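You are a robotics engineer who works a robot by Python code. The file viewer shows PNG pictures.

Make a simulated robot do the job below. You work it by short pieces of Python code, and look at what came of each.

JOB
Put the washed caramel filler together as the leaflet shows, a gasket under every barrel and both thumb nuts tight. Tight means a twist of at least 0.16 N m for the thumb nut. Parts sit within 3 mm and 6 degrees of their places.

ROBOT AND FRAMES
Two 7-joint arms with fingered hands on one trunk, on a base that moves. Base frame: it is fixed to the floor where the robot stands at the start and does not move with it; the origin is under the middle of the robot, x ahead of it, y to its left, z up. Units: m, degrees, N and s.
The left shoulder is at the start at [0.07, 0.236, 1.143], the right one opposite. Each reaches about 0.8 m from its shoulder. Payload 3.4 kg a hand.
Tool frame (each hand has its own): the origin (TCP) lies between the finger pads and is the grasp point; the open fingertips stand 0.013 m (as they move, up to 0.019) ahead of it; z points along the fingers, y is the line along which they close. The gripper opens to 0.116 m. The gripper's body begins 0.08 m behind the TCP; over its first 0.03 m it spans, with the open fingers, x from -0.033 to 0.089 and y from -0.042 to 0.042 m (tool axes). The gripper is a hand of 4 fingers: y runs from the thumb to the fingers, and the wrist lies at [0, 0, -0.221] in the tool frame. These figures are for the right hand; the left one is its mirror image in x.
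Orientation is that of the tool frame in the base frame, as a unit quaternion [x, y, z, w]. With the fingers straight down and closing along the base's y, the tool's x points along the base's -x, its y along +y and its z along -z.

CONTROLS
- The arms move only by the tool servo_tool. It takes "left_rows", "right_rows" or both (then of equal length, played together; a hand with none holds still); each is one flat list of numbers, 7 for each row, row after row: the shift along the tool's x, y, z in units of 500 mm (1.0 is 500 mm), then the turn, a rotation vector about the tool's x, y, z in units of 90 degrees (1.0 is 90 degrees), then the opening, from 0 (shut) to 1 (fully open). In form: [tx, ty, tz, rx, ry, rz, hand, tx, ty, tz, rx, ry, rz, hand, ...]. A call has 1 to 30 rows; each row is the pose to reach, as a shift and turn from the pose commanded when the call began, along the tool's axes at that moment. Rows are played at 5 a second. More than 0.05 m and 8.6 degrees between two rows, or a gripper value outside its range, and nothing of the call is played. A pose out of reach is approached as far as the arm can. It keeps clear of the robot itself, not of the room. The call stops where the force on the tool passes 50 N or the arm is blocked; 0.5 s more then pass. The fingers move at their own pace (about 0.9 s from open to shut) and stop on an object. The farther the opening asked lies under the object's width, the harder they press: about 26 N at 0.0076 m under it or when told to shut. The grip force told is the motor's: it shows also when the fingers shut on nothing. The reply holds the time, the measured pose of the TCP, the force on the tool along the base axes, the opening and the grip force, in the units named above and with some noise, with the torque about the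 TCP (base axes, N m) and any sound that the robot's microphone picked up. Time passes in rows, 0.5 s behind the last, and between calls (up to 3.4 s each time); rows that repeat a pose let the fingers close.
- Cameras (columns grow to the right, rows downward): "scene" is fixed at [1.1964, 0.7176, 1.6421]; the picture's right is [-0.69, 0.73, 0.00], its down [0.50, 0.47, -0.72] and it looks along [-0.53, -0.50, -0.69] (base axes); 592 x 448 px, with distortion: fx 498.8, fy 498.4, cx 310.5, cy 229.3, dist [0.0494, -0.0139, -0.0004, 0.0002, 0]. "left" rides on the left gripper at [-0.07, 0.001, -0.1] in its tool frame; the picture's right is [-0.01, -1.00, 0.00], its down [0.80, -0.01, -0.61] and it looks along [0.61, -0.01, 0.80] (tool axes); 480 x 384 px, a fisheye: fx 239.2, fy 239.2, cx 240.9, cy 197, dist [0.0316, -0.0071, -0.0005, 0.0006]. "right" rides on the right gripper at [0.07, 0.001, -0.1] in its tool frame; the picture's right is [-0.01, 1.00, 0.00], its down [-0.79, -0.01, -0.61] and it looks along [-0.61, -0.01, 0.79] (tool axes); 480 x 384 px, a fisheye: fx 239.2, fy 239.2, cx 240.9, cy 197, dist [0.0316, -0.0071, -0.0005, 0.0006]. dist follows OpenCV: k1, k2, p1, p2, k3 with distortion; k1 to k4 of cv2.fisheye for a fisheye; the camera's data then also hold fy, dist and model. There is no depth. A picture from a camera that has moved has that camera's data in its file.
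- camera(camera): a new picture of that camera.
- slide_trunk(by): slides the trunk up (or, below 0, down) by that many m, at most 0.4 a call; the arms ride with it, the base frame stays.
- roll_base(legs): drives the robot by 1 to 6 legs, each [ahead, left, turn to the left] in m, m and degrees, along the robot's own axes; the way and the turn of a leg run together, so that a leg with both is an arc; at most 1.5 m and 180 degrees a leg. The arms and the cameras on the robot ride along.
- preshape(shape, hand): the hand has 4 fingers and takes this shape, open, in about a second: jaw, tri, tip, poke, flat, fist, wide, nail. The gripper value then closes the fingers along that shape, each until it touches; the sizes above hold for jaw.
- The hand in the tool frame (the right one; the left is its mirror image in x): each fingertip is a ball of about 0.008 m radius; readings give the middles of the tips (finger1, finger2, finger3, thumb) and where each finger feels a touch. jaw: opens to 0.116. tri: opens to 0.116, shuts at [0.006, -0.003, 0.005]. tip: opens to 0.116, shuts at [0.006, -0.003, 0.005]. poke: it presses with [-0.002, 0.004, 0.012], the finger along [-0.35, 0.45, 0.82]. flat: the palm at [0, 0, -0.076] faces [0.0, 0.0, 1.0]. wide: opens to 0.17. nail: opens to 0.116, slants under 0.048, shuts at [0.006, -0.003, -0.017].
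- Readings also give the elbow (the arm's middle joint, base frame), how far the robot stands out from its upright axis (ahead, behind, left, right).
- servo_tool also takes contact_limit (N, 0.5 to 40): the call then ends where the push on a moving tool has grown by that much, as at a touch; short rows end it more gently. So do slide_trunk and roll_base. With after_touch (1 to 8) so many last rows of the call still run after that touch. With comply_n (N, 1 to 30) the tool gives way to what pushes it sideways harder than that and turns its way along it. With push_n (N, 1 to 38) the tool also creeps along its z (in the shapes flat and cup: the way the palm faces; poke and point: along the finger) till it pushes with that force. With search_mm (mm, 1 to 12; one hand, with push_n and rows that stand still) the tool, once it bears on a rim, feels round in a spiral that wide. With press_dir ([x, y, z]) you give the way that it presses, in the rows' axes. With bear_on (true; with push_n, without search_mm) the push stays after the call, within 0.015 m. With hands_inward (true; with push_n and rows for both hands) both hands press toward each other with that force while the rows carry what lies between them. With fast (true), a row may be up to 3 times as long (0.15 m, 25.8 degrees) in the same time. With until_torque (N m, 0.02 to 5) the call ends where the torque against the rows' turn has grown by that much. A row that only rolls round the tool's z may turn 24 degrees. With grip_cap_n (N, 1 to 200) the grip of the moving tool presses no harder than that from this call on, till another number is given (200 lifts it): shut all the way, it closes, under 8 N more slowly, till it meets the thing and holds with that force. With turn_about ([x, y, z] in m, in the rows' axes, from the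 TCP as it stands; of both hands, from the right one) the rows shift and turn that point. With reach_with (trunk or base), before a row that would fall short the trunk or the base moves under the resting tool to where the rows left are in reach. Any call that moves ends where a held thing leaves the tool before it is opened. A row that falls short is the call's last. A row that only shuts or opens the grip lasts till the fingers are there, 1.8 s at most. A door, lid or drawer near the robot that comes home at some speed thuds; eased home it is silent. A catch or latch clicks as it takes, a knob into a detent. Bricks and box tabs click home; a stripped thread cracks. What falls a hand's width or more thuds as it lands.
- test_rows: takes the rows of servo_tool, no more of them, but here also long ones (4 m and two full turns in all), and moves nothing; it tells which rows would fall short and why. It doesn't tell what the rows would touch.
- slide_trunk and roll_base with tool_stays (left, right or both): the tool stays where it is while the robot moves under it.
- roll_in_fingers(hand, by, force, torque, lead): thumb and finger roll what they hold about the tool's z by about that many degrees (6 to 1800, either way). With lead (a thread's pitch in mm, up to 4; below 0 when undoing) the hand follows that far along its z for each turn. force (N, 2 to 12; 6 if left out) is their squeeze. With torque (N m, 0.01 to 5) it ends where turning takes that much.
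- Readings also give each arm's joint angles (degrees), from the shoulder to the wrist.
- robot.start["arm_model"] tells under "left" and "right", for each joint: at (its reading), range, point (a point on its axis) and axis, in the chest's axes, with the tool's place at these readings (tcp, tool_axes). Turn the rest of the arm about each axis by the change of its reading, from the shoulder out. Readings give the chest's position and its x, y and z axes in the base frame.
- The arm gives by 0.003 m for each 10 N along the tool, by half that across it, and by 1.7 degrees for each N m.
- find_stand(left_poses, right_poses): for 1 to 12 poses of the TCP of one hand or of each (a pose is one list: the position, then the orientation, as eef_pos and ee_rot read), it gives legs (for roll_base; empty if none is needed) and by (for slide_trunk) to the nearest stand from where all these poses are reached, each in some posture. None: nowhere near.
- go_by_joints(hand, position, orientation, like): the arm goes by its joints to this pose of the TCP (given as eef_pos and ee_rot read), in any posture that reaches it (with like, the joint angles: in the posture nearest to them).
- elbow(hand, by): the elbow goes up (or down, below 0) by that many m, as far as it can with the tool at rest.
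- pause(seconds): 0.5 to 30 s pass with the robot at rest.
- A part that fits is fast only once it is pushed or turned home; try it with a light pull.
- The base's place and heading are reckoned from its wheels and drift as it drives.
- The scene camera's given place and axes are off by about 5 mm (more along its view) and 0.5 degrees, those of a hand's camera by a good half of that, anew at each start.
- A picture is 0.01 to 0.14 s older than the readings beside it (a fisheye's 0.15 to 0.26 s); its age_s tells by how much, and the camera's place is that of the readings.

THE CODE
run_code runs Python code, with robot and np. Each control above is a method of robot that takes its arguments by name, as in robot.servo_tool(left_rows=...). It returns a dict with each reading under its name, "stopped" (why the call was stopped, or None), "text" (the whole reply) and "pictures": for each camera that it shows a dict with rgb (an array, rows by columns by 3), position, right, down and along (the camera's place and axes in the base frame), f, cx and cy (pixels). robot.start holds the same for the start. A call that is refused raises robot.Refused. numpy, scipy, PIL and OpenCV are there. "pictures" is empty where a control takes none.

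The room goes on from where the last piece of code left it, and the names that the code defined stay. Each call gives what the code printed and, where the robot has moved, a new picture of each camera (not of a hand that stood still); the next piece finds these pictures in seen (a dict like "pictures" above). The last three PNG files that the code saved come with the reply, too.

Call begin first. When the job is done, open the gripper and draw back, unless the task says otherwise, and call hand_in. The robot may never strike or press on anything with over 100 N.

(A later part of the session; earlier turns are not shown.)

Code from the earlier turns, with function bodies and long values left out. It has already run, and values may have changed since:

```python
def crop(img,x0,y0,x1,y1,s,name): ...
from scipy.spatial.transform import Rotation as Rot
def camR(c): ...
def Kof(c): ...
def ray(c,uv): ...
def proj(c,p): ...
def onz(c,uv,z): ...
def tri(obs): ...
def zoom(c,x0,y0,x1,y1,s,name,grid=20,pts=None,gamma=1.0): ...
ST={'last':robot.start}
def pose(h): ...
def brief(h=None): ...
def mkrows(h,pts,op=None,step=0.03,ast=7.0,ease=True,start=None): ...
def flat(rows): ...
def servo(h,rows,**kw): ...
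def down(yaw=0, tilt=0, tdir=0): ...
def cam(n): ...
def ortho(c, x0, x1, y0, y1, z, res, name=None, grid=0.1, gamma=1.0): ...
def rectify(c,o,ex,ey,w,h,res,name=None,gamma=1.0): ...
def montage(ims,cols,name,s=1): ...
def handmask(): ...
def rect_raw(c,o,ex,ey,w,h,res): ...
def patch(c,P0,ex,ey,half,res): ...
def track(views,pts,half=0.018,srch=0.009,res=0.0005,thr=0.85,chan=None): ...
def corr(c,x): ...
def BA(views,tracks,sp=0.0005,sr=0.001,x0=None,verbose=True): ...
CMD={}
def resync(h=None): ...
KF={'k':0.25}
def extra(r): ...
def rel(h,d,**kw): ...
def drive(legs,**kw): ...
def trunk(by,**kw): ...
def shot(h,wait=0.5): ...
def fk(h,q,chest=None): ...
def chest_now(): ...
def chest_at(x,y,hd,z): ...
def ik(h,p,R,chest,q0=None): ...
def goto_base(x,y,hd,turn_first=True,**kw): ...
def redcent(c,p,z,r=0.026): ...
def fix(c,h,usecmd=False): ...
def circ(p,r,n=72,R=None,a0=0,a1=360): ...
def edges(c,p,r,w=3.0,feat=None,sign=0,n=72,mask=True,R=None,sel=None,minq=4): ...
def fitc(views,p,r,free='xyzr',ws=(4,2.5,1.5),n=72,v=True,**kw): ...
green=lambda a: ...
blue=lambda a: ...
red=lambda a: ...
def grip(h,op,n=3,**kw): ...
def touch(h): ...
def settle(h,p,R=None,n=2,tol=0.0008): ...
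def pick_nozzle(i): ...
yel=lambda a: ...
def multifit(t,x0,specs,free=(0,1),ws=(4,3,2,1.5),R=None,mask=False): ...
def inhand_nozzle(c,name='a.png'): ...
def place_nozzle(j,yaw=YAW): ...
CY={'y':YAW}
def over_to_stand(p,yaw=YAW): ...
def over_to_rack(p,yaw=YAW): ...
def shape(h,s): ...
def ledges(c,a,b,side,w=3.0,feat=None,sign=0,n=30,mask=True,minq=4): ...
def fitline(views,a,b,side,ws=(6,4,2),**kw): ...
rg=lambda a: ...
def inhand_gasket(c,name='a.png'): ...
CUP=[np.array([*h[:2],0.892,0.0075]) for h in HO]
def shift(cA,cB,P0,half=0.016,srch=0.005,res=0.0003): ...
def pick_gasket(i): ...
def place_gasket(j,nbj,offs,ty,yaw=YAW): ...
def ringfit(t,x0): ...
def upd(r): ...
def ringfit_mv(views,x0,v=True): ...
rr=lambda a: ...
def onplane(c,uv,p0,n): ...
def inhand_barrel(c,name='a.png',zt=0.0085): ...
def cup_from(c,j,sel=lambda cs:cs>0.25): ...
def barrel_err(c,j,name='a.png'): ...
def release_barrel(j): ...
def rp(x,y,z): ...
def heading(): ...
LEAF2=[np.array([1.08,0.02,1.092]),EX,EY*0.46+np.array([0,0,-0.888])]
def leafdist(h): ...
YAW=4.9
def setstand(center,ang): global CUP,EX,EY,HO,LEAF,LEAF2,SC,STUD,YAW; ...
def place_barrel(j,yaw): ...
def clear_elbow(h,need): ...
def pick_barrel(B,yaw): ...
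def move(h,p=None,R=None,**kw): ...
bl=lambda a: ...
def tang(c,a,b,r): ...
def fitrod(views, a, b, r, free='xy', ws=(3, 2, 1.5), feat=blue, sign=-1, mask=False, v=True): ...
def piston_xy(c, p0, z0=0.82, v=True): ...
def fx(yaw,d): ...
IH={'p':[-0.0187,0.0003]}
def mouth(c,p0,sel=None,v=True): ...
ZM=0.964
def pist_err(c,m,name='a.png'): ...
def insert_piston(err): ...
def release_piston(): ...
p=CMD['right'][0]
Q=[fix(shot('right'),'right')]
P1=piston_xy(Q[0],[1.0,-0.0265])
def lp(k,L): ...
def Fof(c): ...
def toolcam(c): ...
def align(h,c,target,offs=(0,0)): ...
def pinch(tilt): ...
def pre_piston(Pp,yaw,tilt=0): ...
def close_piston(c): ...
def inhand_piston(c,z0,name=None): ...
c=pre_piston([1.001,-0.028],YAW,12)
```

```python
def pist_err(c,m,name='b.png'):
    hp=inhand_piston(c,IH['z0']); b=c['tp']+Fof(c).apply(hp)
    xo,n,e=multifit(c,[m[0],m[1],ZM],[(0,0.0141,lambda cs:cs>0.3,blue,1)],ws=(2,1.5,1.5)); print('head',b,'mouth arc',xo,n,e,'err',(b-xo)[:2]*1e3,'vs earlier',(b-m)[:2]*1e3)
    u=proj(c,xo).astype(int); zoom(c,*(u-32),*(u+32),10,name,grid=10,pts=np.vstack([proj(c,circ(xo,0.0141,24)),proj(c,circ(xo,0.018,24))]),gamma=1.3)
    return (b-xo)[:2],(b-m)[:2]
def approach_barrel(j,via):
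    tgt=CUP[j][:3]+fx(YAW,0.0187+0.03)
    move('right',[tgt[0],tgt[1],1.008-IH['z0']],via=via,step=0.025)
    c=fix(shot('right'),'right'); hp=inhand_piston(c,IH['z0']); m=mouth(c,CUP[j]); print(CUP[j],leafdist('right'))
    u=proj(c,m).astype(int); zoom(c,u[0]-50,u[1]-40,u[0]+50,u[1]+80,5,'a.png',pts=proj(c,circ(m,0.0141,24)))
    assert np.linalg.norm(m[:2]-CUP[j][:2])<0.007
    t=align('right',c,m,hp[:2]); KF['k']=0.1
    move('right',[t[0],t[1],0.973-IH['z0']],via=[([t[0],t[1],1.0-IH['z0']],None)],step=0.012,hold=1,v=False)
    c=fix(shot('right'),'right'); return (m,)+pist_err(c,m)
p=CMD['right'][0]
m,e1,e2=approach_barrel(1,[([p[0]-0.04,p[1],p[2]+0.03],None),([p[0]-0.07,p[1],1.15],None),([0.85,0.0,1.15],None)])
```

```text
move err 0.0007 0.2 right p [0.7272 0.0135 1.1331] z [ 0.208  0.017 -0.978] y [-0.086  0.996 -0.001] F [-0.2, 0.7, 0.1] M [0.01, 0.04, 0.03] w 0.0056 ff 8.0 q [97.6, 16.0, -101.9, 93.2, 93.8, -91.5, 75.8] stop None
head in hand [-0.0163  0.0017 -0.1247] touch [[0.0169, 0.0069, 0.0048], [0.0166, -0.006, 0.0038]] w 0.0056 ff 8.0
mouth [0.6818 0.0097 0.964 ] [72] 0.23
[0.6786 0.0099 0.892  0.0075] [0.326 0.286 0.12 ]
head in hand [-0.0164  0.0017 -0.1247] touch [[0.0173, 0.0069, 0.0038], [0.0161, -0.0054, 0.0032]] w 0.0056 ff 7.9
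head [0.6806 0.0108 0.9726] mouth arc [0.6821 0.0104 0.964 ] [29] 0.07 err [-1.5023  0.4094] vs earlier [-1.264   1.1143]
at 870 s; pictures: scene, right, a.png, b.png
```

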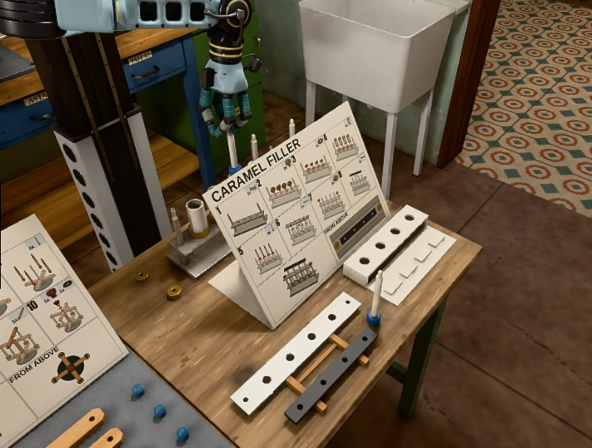

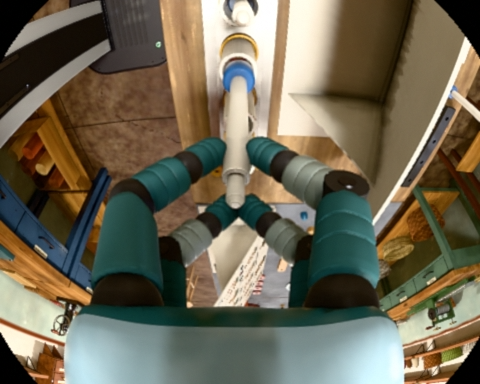

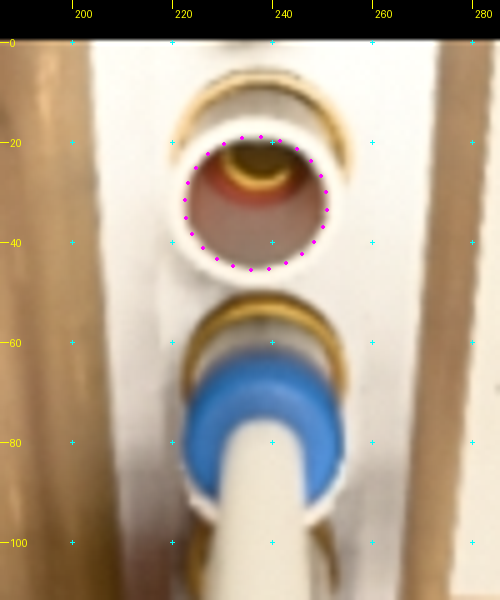

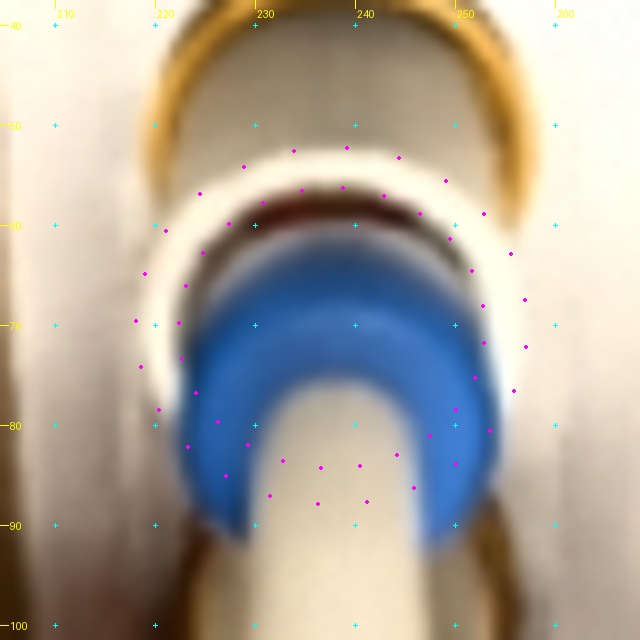

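```python
def insert_piston(err):
    KF['k']=0; p=CMD['right'][0].copy(); p[:2]-=0.85*err; move('right',p,hold=1,v=False)
    r=move('right',[p[0],p[1],0.938-IH['z0']],step=0.004,contact_limit=2.5,v=False)
    if r['stopped']: KF['k']=0.3; raise RuntimeError('stopped at the mouth')
    T=np.array([k for k in (ST['last']['right_touch'][0],ST['last']['right_touch'][3]) if k]); g=np.array([IH['g'][0]+0.0187-T[:,0].mean(),T[:,1].mean()])
    d=(np.array(IH['p'])-g)*0.7; d=Fof({'tR':CMD['right'][1]}).apply([d[0],d[1],0]); print('shift',d)
    r=move('right',[p[0]+d[0],p[1]+d[1],0.890-IH['z0']],step=0.004,contact_limit=2.5,hold=1); KF['k']=0.3
    zb=pose('right')[0][2]+IH['z0']; print('head foot z',zb); assert zb<0.9
    return r
insert_piston(0.7*e1+0.3*e2); c=release_piston()
```

```text
shift [-0.0007  0.0007  0.    ]
  !! stopped in row 14 (right hand): the force on the tool changed by as much as was asked; the commanded pose now lies on the row's line, as far along as the tool got []
  move err 0.0064 0.1 right p [0.6982 0.0107 1.021 ] z [ 0.206  0.017 -0.978] y [-0.086  0.996 -0.001] F [-0.6, 0.4, 1.2] M [-0.01, 0.02, 0.03] w 0.0058 ff 8.1 q [85.4, 7.4, -108.2, 82.3, 84.8, -82.2, 76.5] stop stopped in row 14 (right hand): the force on the tool changed by as much as was asked; the commanded pose now lies on the row's line, as far along as the tool got
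head foot z 0.8963320021675646
touch after opening {}
at 882 s; pictures: scene, right, a.png
```

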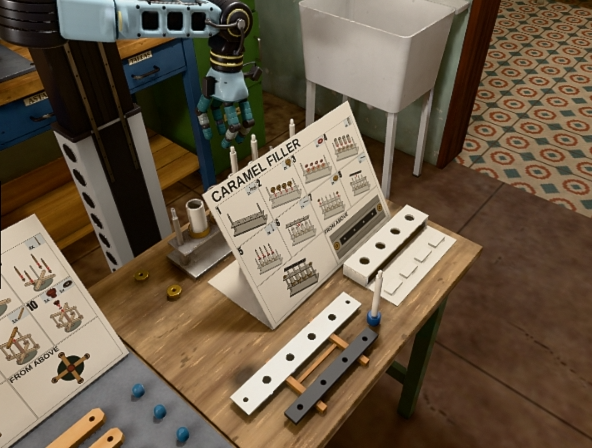

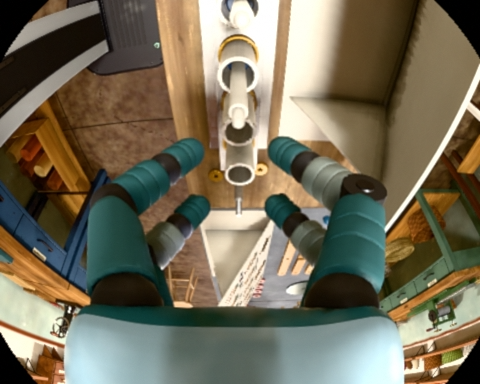

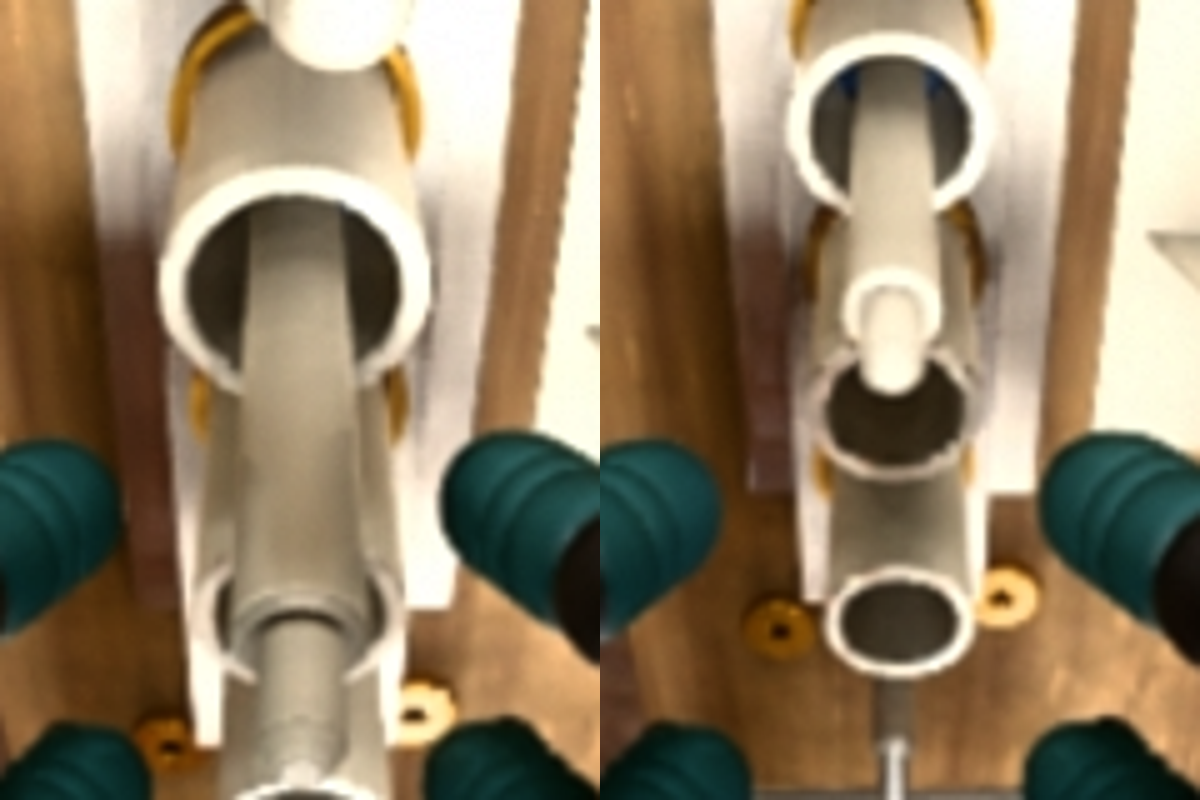

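```python
p=CMD['right'][0]
move('right',[0.85,-0.06,1.2],down(YAW+20),via=[([p[0],p[1],1.16],None)]); CY['y']=YAW+20
r=goto_base(0.42,-0.45,heading()); upd(robot.pause(seconds=1.0)); resync(); brief('right')
move('right',[0.46,-0.07,1.08],down(YAW)); CY['y']=YAW
c=fix(shot('right'),'right'); P3=piston_xy(c,[0.434,-0.072])
zoom(c,170,30,330,260,4,'a.png',pts=proj(c,circ(P3+[0,0,0.022],0.013,12)))
```

```text
move err 0.0029 0.1 right p [ 0.8493 -0.0627  1.1992] z [-0.     0.002 -1.   ] y [-0.42   0.908  0.002] F [0.3, -0.4, -1.3] M [0.02, -0.03, 0.02] w 0.0317 ff 0.0 q [100.7, 56.0, -91.0, 129.8, 99.3, -92.1, 53.8] stop None
base [0.4206, -0.4502, 94.0] None [0.424, 0.263, 0.573, 0.51]
right p [ 0.5589 -0.0816  1.2004] z [ 0.002  0.002 -1.   ] y [-0.407  0.913  0.002] F [-0.6, 0.0, 0.2] M [-0.03, -0.03, -0.04] w 0.0317 ff 0.1 q [100.7, 56.0, -91.0, 129.8, 99.3, -92.1, 53.9] stop None
  move err 0.0019 0.3 right p [ 0.4587 -0.0687  1.0803] z [ 0.004  0.    -1.   ] y [-0.082  0.997 -0.   ] F [0.0, 0.5, 0.4] M [0.02, -0.02, 0.02] w 0.0318 ff 0.0 q [86.6, 32.3, -100.1, 115.5, 82.1, -80.7, 83.4] stop None
piston [ 0.4305 -0.071   0.82  ] [15, 26, 32] 0.22
at 891 s; pictures: scene, right, left, a.png
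```

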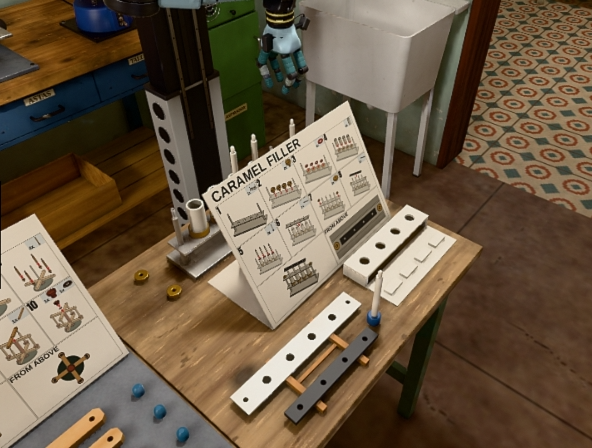

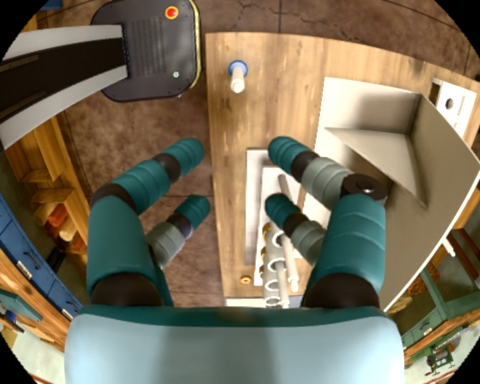

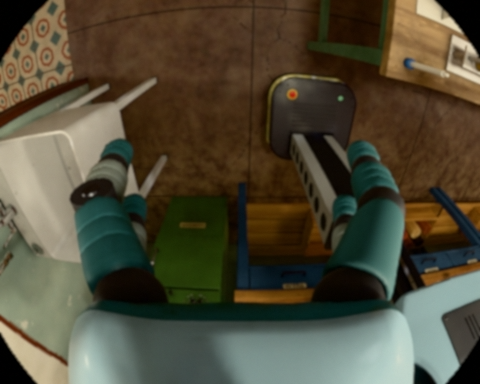

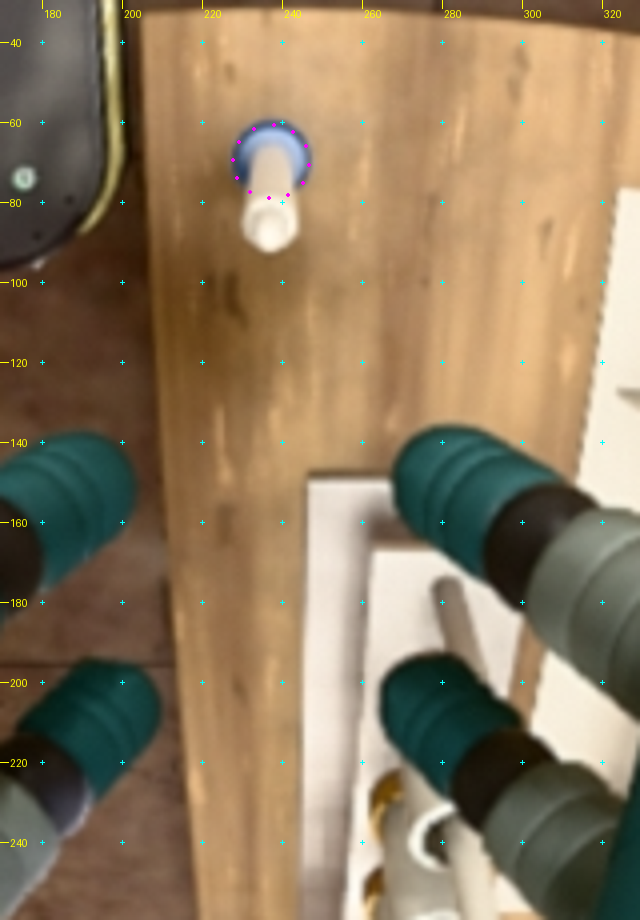

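```python
setstand([0.708,0.0135],4.9)
c=pre_piston(P3,YAW); close_piston(c)
p=CMD['right'][0]
m,e1,e2=approach_barrel(2,[([p[0],p[1],1.14],None),([0.79,-0.06,1.14],None)])
```

```text
piston [ 0.431  -0.0705  0.82  ] [16, 26, 32] 0.09
  move err 0.0014 0.2 right p [ 0.4502 -0.068   0.9418] z [ 0.004  0.002 -1.   ] y [-0.084  0.996  0.002] F [0.3, 0.0, 0.8] M [-0.01, 0.02, -0.01] w 0.0342 ff 0.1 q [73.7, 24.7, -110.2, 101.1, 68.5, -67.4, 82.6] stop None
[0.312 0.19  0.172]
piston [-0.019  -0.0003 -0.1218] [16, 26, 32] 0.21
right p [ 0.4503 -0.068   0.9417] z [ 0.004  0.002 -1.   ] y [-0.084  0.996  0.002] F [0.7, -0.6, 0.7] M [0.0, -0.04, 0.02] w 0.0049 ff 8.5 q [73.7, 24.7, -110.3, 101.1, 68.5, -67.4, 82.6] stop None
head in hand [-0.0189  0.0007 -0.1218] touch [[0.0189, 0.0076, 0.0038], [0.0194, -0.0054, 0.0039]] w 0.005 ff 8.2
head in hand [-0.0191  0.0011 -0.1218] touch [[0.019, 0.0077, 0.0046], [0.0193, -0.0053, 0.0043]] w 0.005 ff 8.6
  move err 0.0031 0.4 right p [0.7869 0.0222 1.1274] z [-0.004  0.002 -1.   ] y [-0.084  0.996  0.002] F [0.3, 0.4, 0.7] M [0.02, 0.0, -0.01] w 0.0054 ff 4.1 q [87.1, 78.0, -91.9, 102.5, 88.4, -85.2, 23.6] stop None
head in hand [-0.0203 -0.0009 -0.1218] touch [[0.0184, 0.0078, 0.0039], [0.0186, -0.0049, 0.0043]] w 0.0049 ff 3.9
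mouth [0.7402 0.0143 0.964 ] [72] 0.3
[0.7379 0.0161 0.892  0.0075] [0.405 0.287 0.116]
head in hand [-0.0198  0.0017 -0.1218] touch [[0.0184, 0.0073, 0.004], [0.0196, -0.0054, 0.0036]] w 0.0054 ff 3.3
head [0.7414 0.0155 0.9727] mouth arc [0.74   0.0137 0.964 ] [29] 0.05 err [1.3821 1.7629] vs earlier [1.178  1.1717]
at 915 s; pictures: scene, right, a.png, b.png
```

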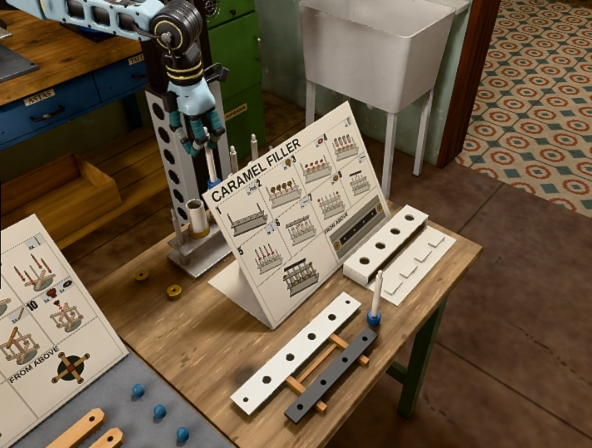

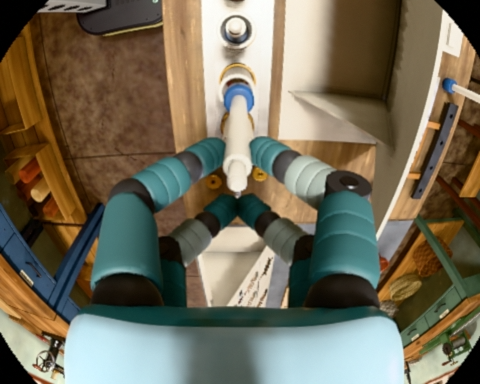

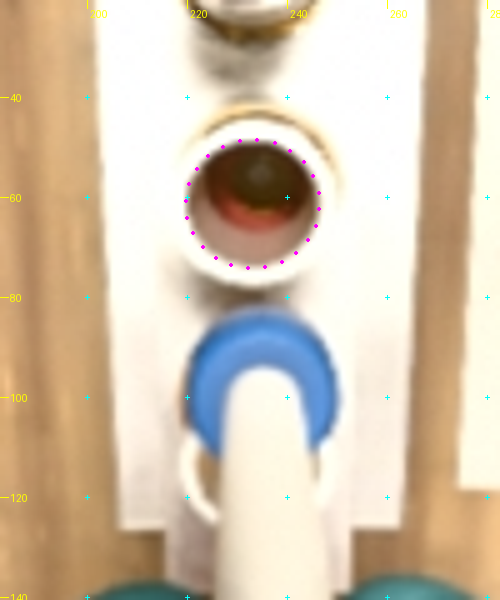

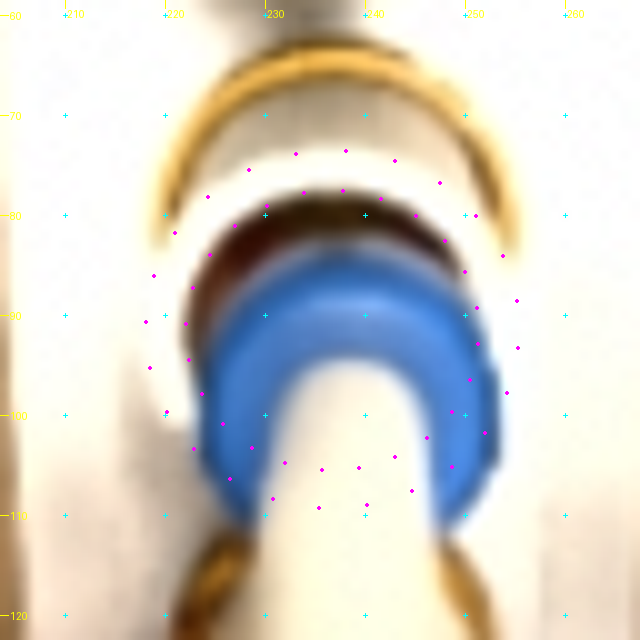

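```python
def finish_piston(m,e1):
    for it in range(3):
        if np.linalg.norm(e1)<0.0009: break
        KF['k']=0; rel('right',[-e1[0],-e1[1],0],hold=1,v=False)
        c=fix(shot('right'),'right'); e1,e2=pist_err(c,m)
    assert np.linalg.norm(e1)<0.0015
    insert_piston(e1); return release_piston()
c=finish_piston(m,e1)
```

```text
head in hand [-0.0195  0.002  -0.1218] touch [[0.0187, 0.0076, 0.0034], [0.0191, -0.0053, 0.0043]] w 0.0054 ff 3.5
head [0.7412 0.0145 0.9724] mouth arc [0.741  0.0143 0.964 ] [29] 0.07 err [0.1454 0.1407] vs earlier [0.9864 0.1422]
shift [-0.0005  0.001   0.    ]
  !! stopped in row 14 (right hand): the force on the tool changed by as much as was asked; the commanded pose now lies on the row's line, as far along as the tool got []
  move err 0.0068 0.3 right p [0.7592 0.0166 1.0185] z [-0.004  0.004 -1.   ] y [-0.084  0.996  0.004] F [0.0, -0.3, 0.5] M [-0.02, 0.01, -0.01] w 0.0046 ff 4.7 q [74.3, 71.9, -96.0, 100.3, 81.1, -70.1, 29.2] stop stopped in row 14 (right hand): the force on the tool changed by as much as was asked; the commanded pose now lies on the row's line, as far along as the tool got
head foot z 0.8967210158607741
touch after opening {}
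at 928 s; pictures: scene, right, b.png, a.png
```

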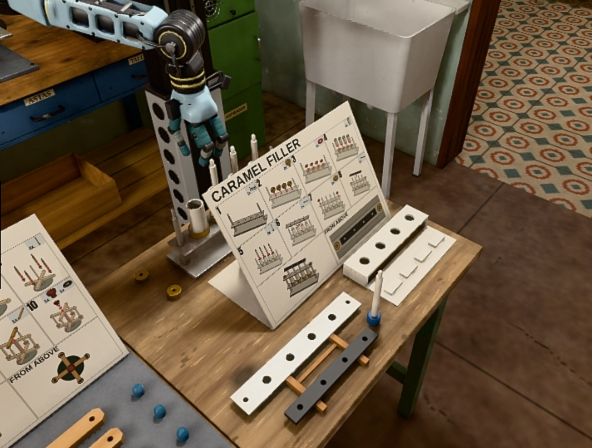

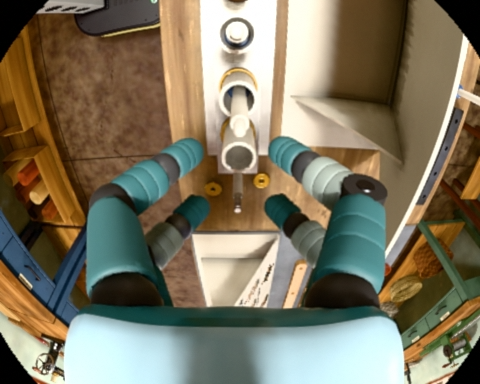

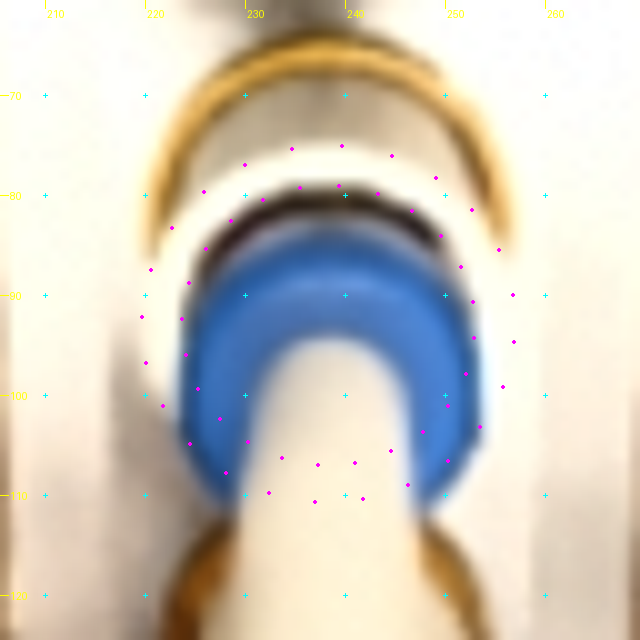

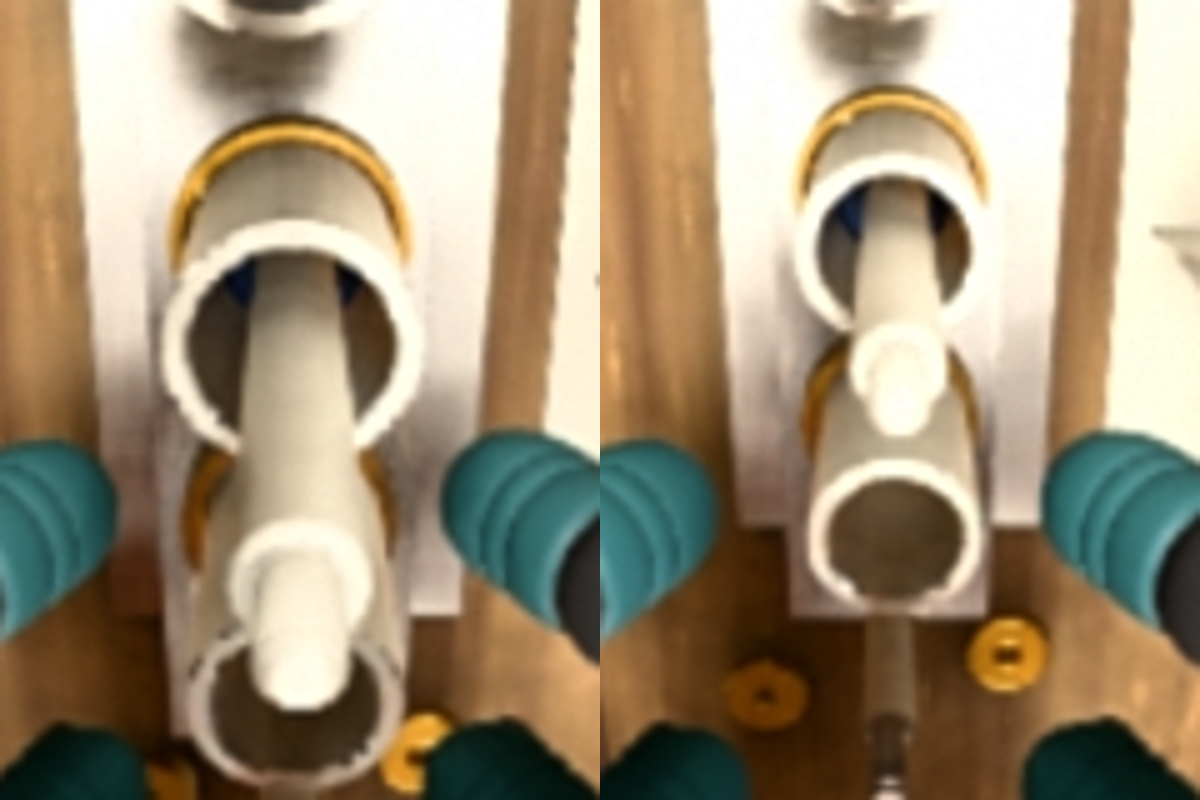

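```python
p=CMD['right'][0]
move('right',rp(0.40,-0.24,1.22),down(heading()-45),via=[([p[0],p[1],1.2],None)])
move('left',rp(0.36,0.24,1.22),down(heading()),v=False)
goto_base(0.06,-0.49,heading())
goto_base(0.02,0.17,heading())
goto_base(0.065,0.17,75)
upd(robot.pause(seconds=1.0)); resync(); brief('right')
```

```text
move err 0.0018 0.2 right p [ 0.6307 -0.0353  1.2207] z [ 0.002 -0.004 -1.   ] y [-0.755  0.656 -0.004] F [-0.7, 0.0, 0.5] M [0.02, -0.02, 0.04] w 0.0332 ff 0.1 q [93.7, 65.5, -82.0, 121.7, 97.5, -99.0, 11.7] stop None
base [0.0686, -0.4849, 93.9] None [0.461, 0.263, 0.551, 0.541]
base [0.0226, 0.1701, 93.3] None [0.459, 0.263, 0.551, 0.54]
base [0.0598, 0.1728, 74.4] None [0.46, 0.263, 0.553, 0.538]
right p [0.3982 0.4923 1.2212] z [ 0.001 -0.002 -1.   ] y [-0.496  0.868 -0.002] F [-0.5, 0.7, 0.9] M [-0.01, -0.01, -0.05] w 0.0332 ff 0.1 q [93.2, 65.8, -82.3, 122.1, 96.8, -98.3, 11.7] stop None
at 945 s; pictures: scene, right, left
```

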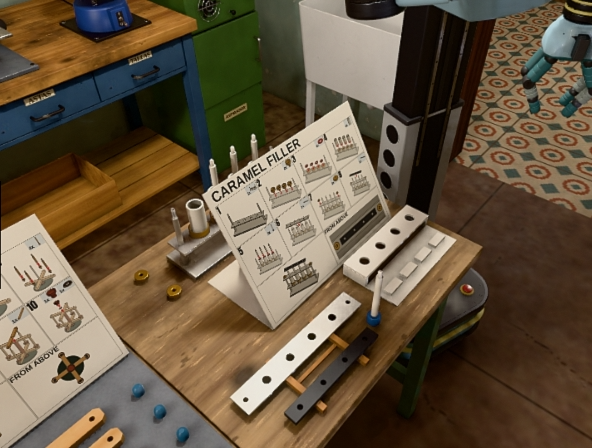

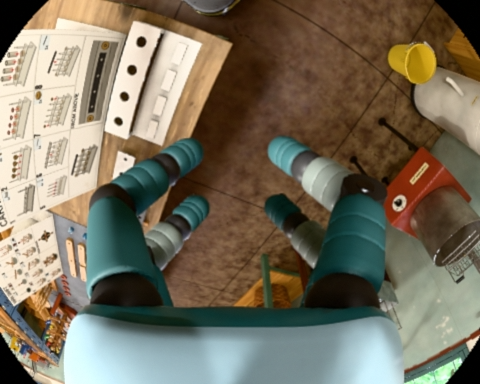

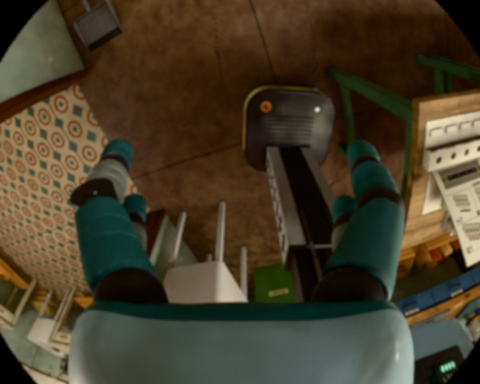

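```python
move('right',[0.68,0.39,1.10],down(YAW),via=[([0.6,0.42,1.2],down(YAW))]); CY['y']=YAW
c=fix(shot('right'),'right')
ortho(c,0.45,1.05,0.15,0.55,0.84,0.0006,'a.png',grid=0.05)
```

```text
move err 0.0029 0.4 right p [0.6778 0.3919 1.0997] z [ 0.002  0.006 -1.   ] y [-0.086  0.996  0.006] F [-0.5, 0.2, 0.2] M [0.0, -0.02, -0.01] w 0.0332 ff 0.0 q [76.5, 95.2, -88.5, 96.1, 89.9, -77.7, -19.3] stop None
at 951 s; pictures: scene, right, a.png
```

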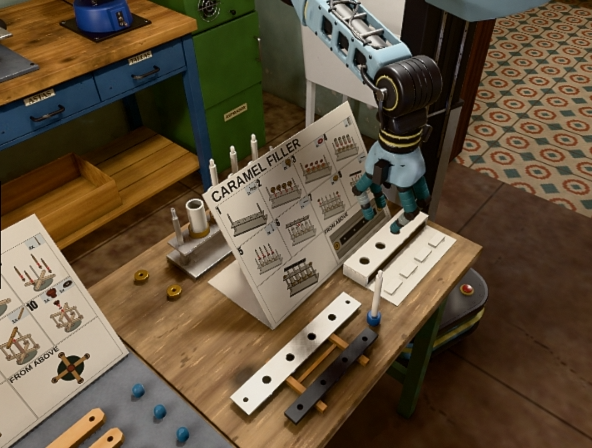

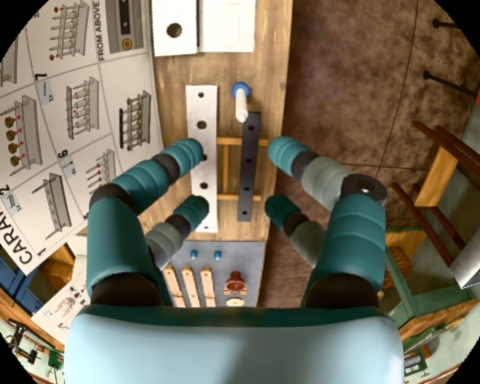

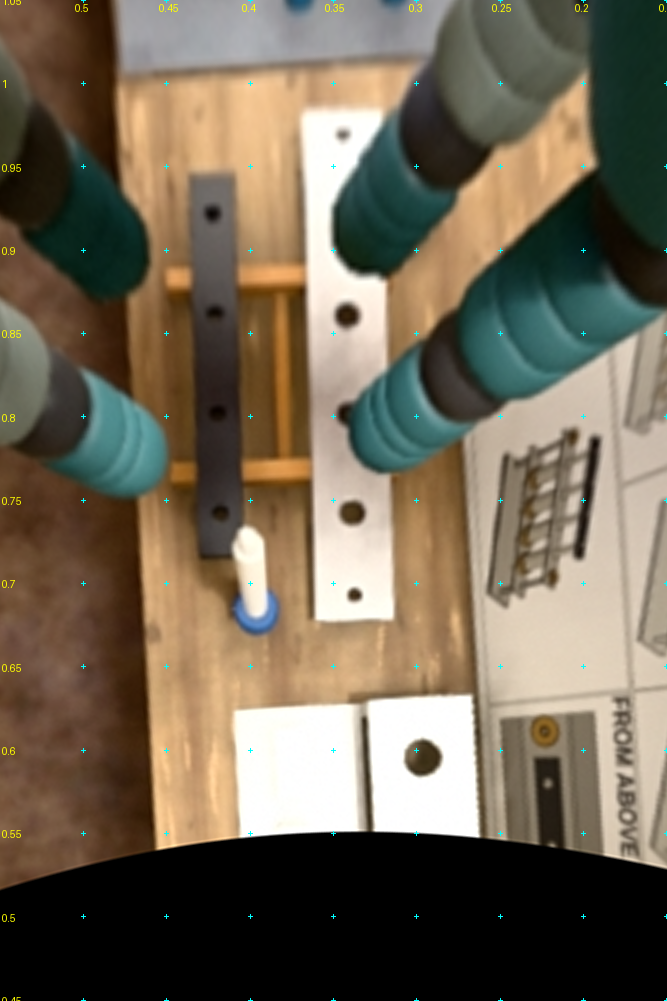

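```python
P4=piston_xy(c,[0.685,0.397]); setstand([0.697,-0.001],1.5)
print(leafdist('right'))
move('right',[P4[0]+0.0187,P4[1],1.04],down(YAW),v=False); clear_elbow('right',0.2)
c=pre_piston(P4,YAW); close_piston(c)
p=CMD['right'][0]
tgt=CUP[3][:3]+fx(YAW,0.0187+0.01)
move('right',[tgt[0],tgt[1],1.19],via=[([p[0],p[1],1.23],None),([0.72,0.2,1.245],None),([0.79,0.02,1.245],None)],step=0.025); print(leafdist('right'))
c=fix(shot('right'),'right'); hp=inhand_piston(c,IH['z0'])
zoom(c,190,10,290,130,7,'b.png',pts=np.vstack([proj(c,circ([*CUP[j][:2],ZM],0.0141,12)) for j in range(4)]))
```

```text
piston [0.6852 0.3965 0.82  ] [15, 27, 31] 0.09
[0.297 0.29  0.253]
piston [0.6865 0.3966 0.82  ] [16, 27, 31] 0.11
  move err 0.0006 0.0 right p [0.7056 0.3971 0.9416] z [ 0.  0. -1.] y [-0.026  1.     0.   ] F [0.7, -0.4, -0.6] M [-0.01, 0.0, 0.02] w 0.0349 ff 0.0 q [60.2, 78.0, -96.4, 71.9, 95.8, -54.1, -24.3] stop None
[0.262 0.24  0.18 ]
piston [-0.0196  0.0008 -0.1214] [16, 26, 32] 0.16
piston [-0.0183  0.0006 -0.1228] [16, 26, 32] 0.17
right p [0.704  0.3976 0.9422] z [ 0.002  0.002 -1.   ] y [-0.026  1.     0.002] F [-0.4, 0.2, -0.2] M [0.0, -0.04, -0.02] w 0.0066 ff 8.4 q [60.1, 78.1, -96.4, 72.2, 95.5, -54.0, -24.0] stop None
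head in hand [-0.0181 -0.001  -0.1228] touch [[0.0183, 0.0065, 0.0039], [0.0179, -0.0046, 0.0036]] w 0.0065 ff 8.4
head in hand [-0.018  -0.0012 -0.1228] touch [[0.0181, 0.0071, 0.0036], [0.0181, -0.0047, 0.0041]] w 0.0065 ff 8.5
  move err 0.0018 0.1 right p [0.8155 0.0012 1.1884] z [-0.     0.002 -1.   ] y [-0.026  1.     0.002] F [-1.2, -0.5, -0.2] M [0.02, -0.01, 0.01] w 0.0045 ff 8.1 q [84.2, 123.7, -83.4, 56.2, 91.8, -93.2, -84.0] stop None
[0.297 0.327 0.15 ]
head in hand [-0.018   0.0048 -0.1228] touch [[0.0175, 0.007, 0.0037], [0.0178, -0.0061, 0.0049]] w 0.0045 ff 8.1
at 974 s; pictures: scene, right, a.png, b.png
```

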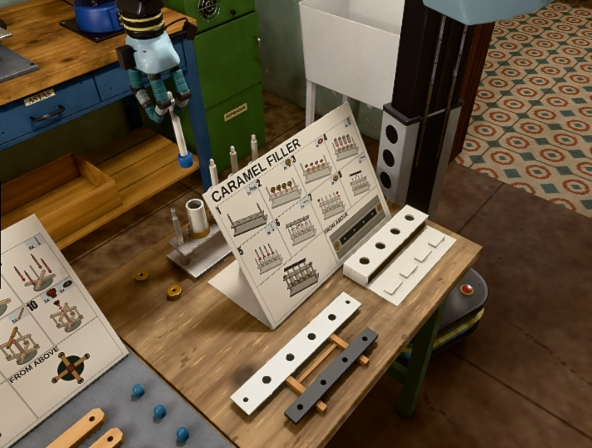

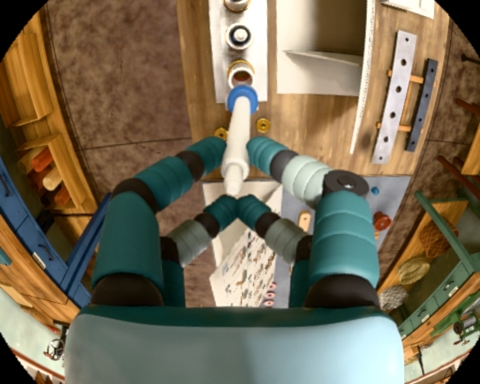

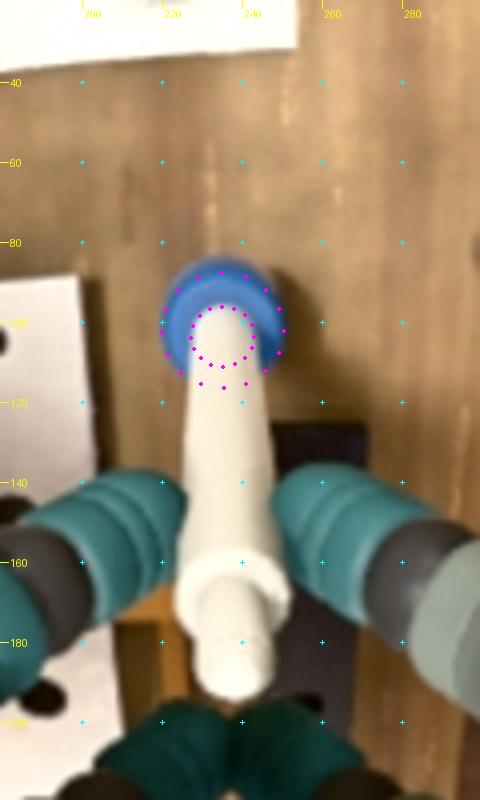

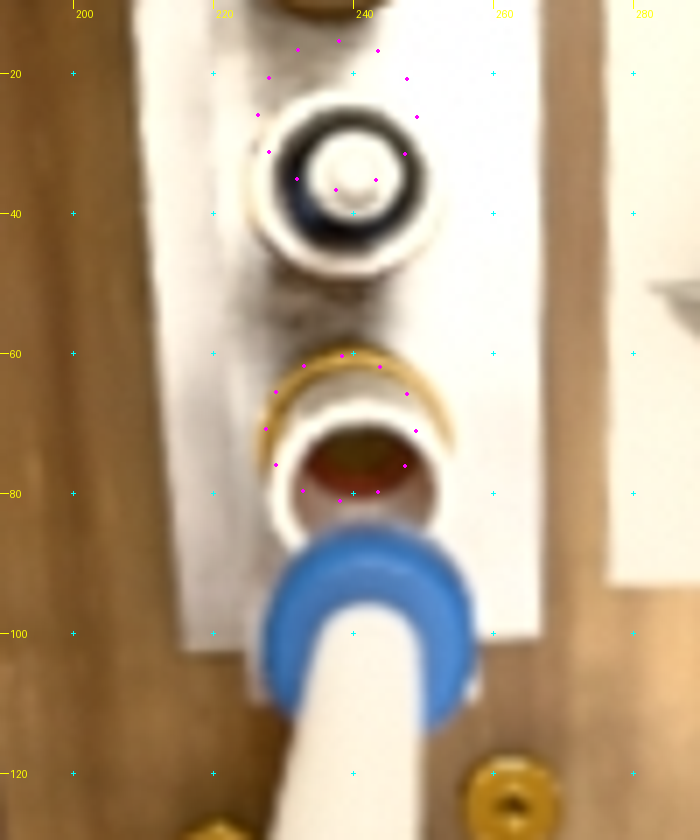

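```python
m4=mouth(c,onz(c,(241.5,80),ZM),sel=lambda cs:cs>-0.3); m3=mouth(c,onz(c,(239.5,35.5),ZM))
setstand((m4-0.09*np.array([np.cos(0.056),np.sin(0.056),0]))[:2],3.2); print(SC,np.degrees(np.arctan2(*(m4-m3)[1::-1])))
def level_piston():
    c=fix(shot('right'),'right'); hp=inhand_piston(c,IH['z0'])
    T=np.array([ST['last']['right_touch'][0],ST['last']['right_touch'][3]]); g=Fof(c).inv().apply(c['tR'].apply(T.mean(0)))
    a=-(hp[1]-g[1])/0.118; b=(hp[0]-g[0])/0.118; print('lean',np.degrees([a,b]))
    move('right',None,Rot.from_rotvec(Fof(c).apply([a,0,0]))*CMD['right'][1],v=False,hold=1); IH['p']=np.array([hp[0],g[1]])
level_piston()
m,e1,e2=approach_barrel(3,[])
```

```text
mouth [0.8    0.0058 0.964 ] [43] 0.09
mouth [0.7395 0.002  0.964 ] [72] 0.25
[0.7102 0.0008 0.    ] 3.6031932214888847
head in hand [-0.0182  0.0048 -0.1228] touch [[0.0182, 0.0069, 0.0038], [0.0174, -0.0064, 0.005]] w 0.0045 ff 7.6
lean [-2.2223 -0.1932]
  move err 0.0007 0.1 right p [0.8481 0.0083 1.1311] z [ 0.    -0.036 -0.999] y [-0.024  0.999 -0.036] F [0.4, 0.1, -0.4] M [-0.01, -0.02, 0.01] w 0.0045 ff 8.2 q [89.9, 111.9, -96.6, 39.3, 93.2, -85.9, -89.3] stop None
head in hand [-0.0186  0.0012 -0.1228] touch [[0.0185, 0.0065, 0.004], [0.0175, -0.0052, 0.0053]] w 0.0045 ff 7.5
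mouth [0.7987 0.0061 0.964 ] [72] 0.13
[0.8    0.0058 0.892  0.0075] [0.288 0.286 0.119]
head in hand [-0.0183 -0.004  -0.1228] touch [[0.0178, 0.0085, 0.0036], [0.0181, -0.0046, 0.0051]] w 0.0049 ff 8.0
head [0.7992 0.0009 0.971 ] mouth arc [0.7995 0.0061 0.964 ] [25] 0.11 err [-0.291  -5.1373] vs earlier [ 0.4543 -5.1277]
at 981 s; pictures: scene, right, a.png, b.png
```

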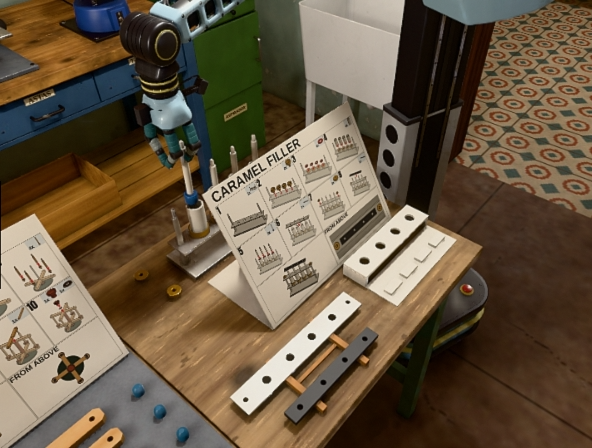

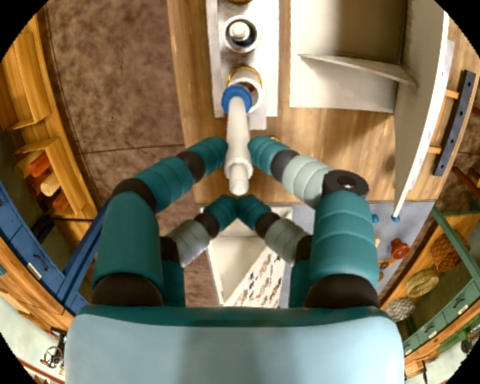

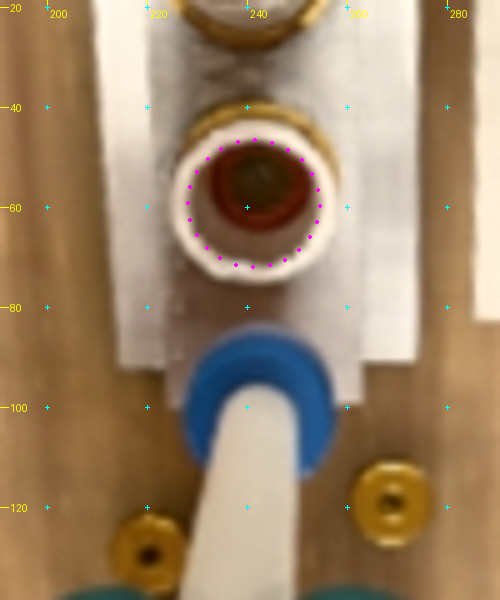

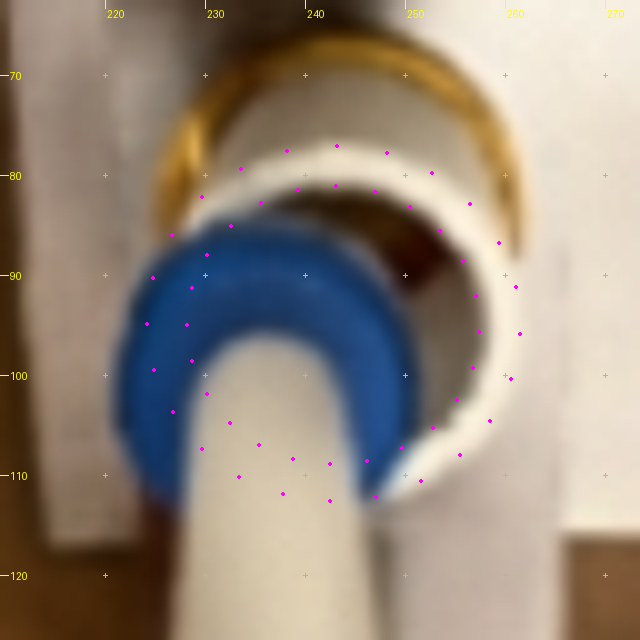

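```python
level_piston()
for i in range(3):
    c=fix(shot('right',1.0),'right'); hp=inhand_piston(c,IH['z0']); print(ST['last']['right_fingertips'])
e1,e2=pist_err(c,m)
```

```text
head in hand [-0.0183 -0.004  -0.1228] touch [[0.0174, 0.0082, 0.0038], [0.0181, -0.0046, 0.0054]] w 0.0049 ff 7.6
lean [ 2.7188 -0.2625]
head in hand [-0.018   0.0009 -0.1228] touch [[0.0175, 0.007, 0.0042], [0.0178, -0.0056, 0.0055]] w 0.0054 ff 8.1
[[0.0187, 0.0139, 0.0041], [-0.0193, 0.0062, 0.0042], [-0.0191, -0.0057, 0.0036], [0.0177, -0.0105, 0.0042]]
head in hand [-0.0179  0.0009 -0.1228] touch [[0.0181, 0.0064, 0.0038], [0.0175, -0.0059, 0.0049]] w 0.0054 ff 7.8
[[0.0187, 0.0139, 0.0041], [-0.0193, 0.0062, 0.0042], [-0.0191, -0.0057, 0.0036], [0.0177, -0.0105, 0.0042]]
head in hand [-0.0179  0.0009 -0.1228] touch [[0.0184, 0.0073, 0.0045], [0.0179, -0.0058, 0.0055]] w 0.0054 ff 7.9
[[0.0187, 0.0139, 0.0041], [-0.0193, 0.0062, 0.0042], [-0.0191, -0.0057, 0.0036], [0.0177, -0.0105, 0.0042]]
head in hand [-0.0179  0.0009 -0.1228] touch [[0.0184, 0.0073, 0.0045], [0.0179, -0.0058, 0.0055]] w 0.0054 ff 7.9
head [0.7997 0.0054 0.9727] mouth arc [0.7998 0.006  0.964 ] [28] 0.07 err [-0.1424 -0.6619] vs earlier [ 0.9199 -0.6907]
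at 985 s; pictures: scene, b.png
```

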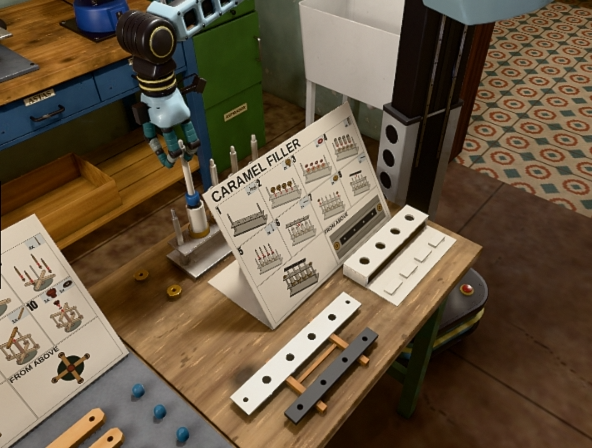

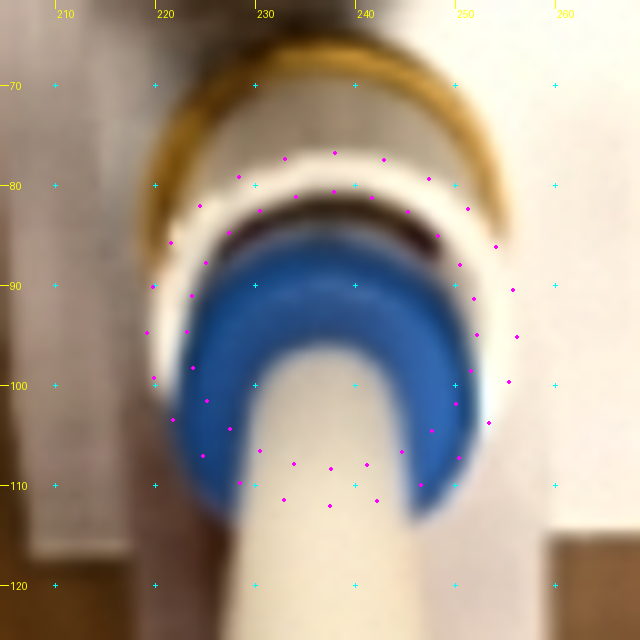

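```python
c=finish_piston(m,e1)
```

```text
shift [-0.0001  0.0002  0.    ]
  !! stopped in row 14 (right hand): the force on the tool changed by as much as was asked; the commanded pose now lies on the row's line, as far along as the tool got []
  move err 0.0068 0.3 right p [0.8178 0.0058 1.0196] z [-0.002  0.006 -1.   ] y [-0.024  1.     0.006] F [-0.9, -0.5, 1.0] M [-0.03, 0.0, 0.01] w 0.0051 ff 7.9 q [105.7, 118.6, -121.6, 46.9, 97.1, -72.0, -87.6] stop stopped in row 14 (right hand): the force on the tool changed by as much as was asked; the commanded pose now lies on the row's line, as far along as the tool got
head foot z 0.8967616390869311
touch after opening {}
at 996 s; pictures: scene, right, a.png
```

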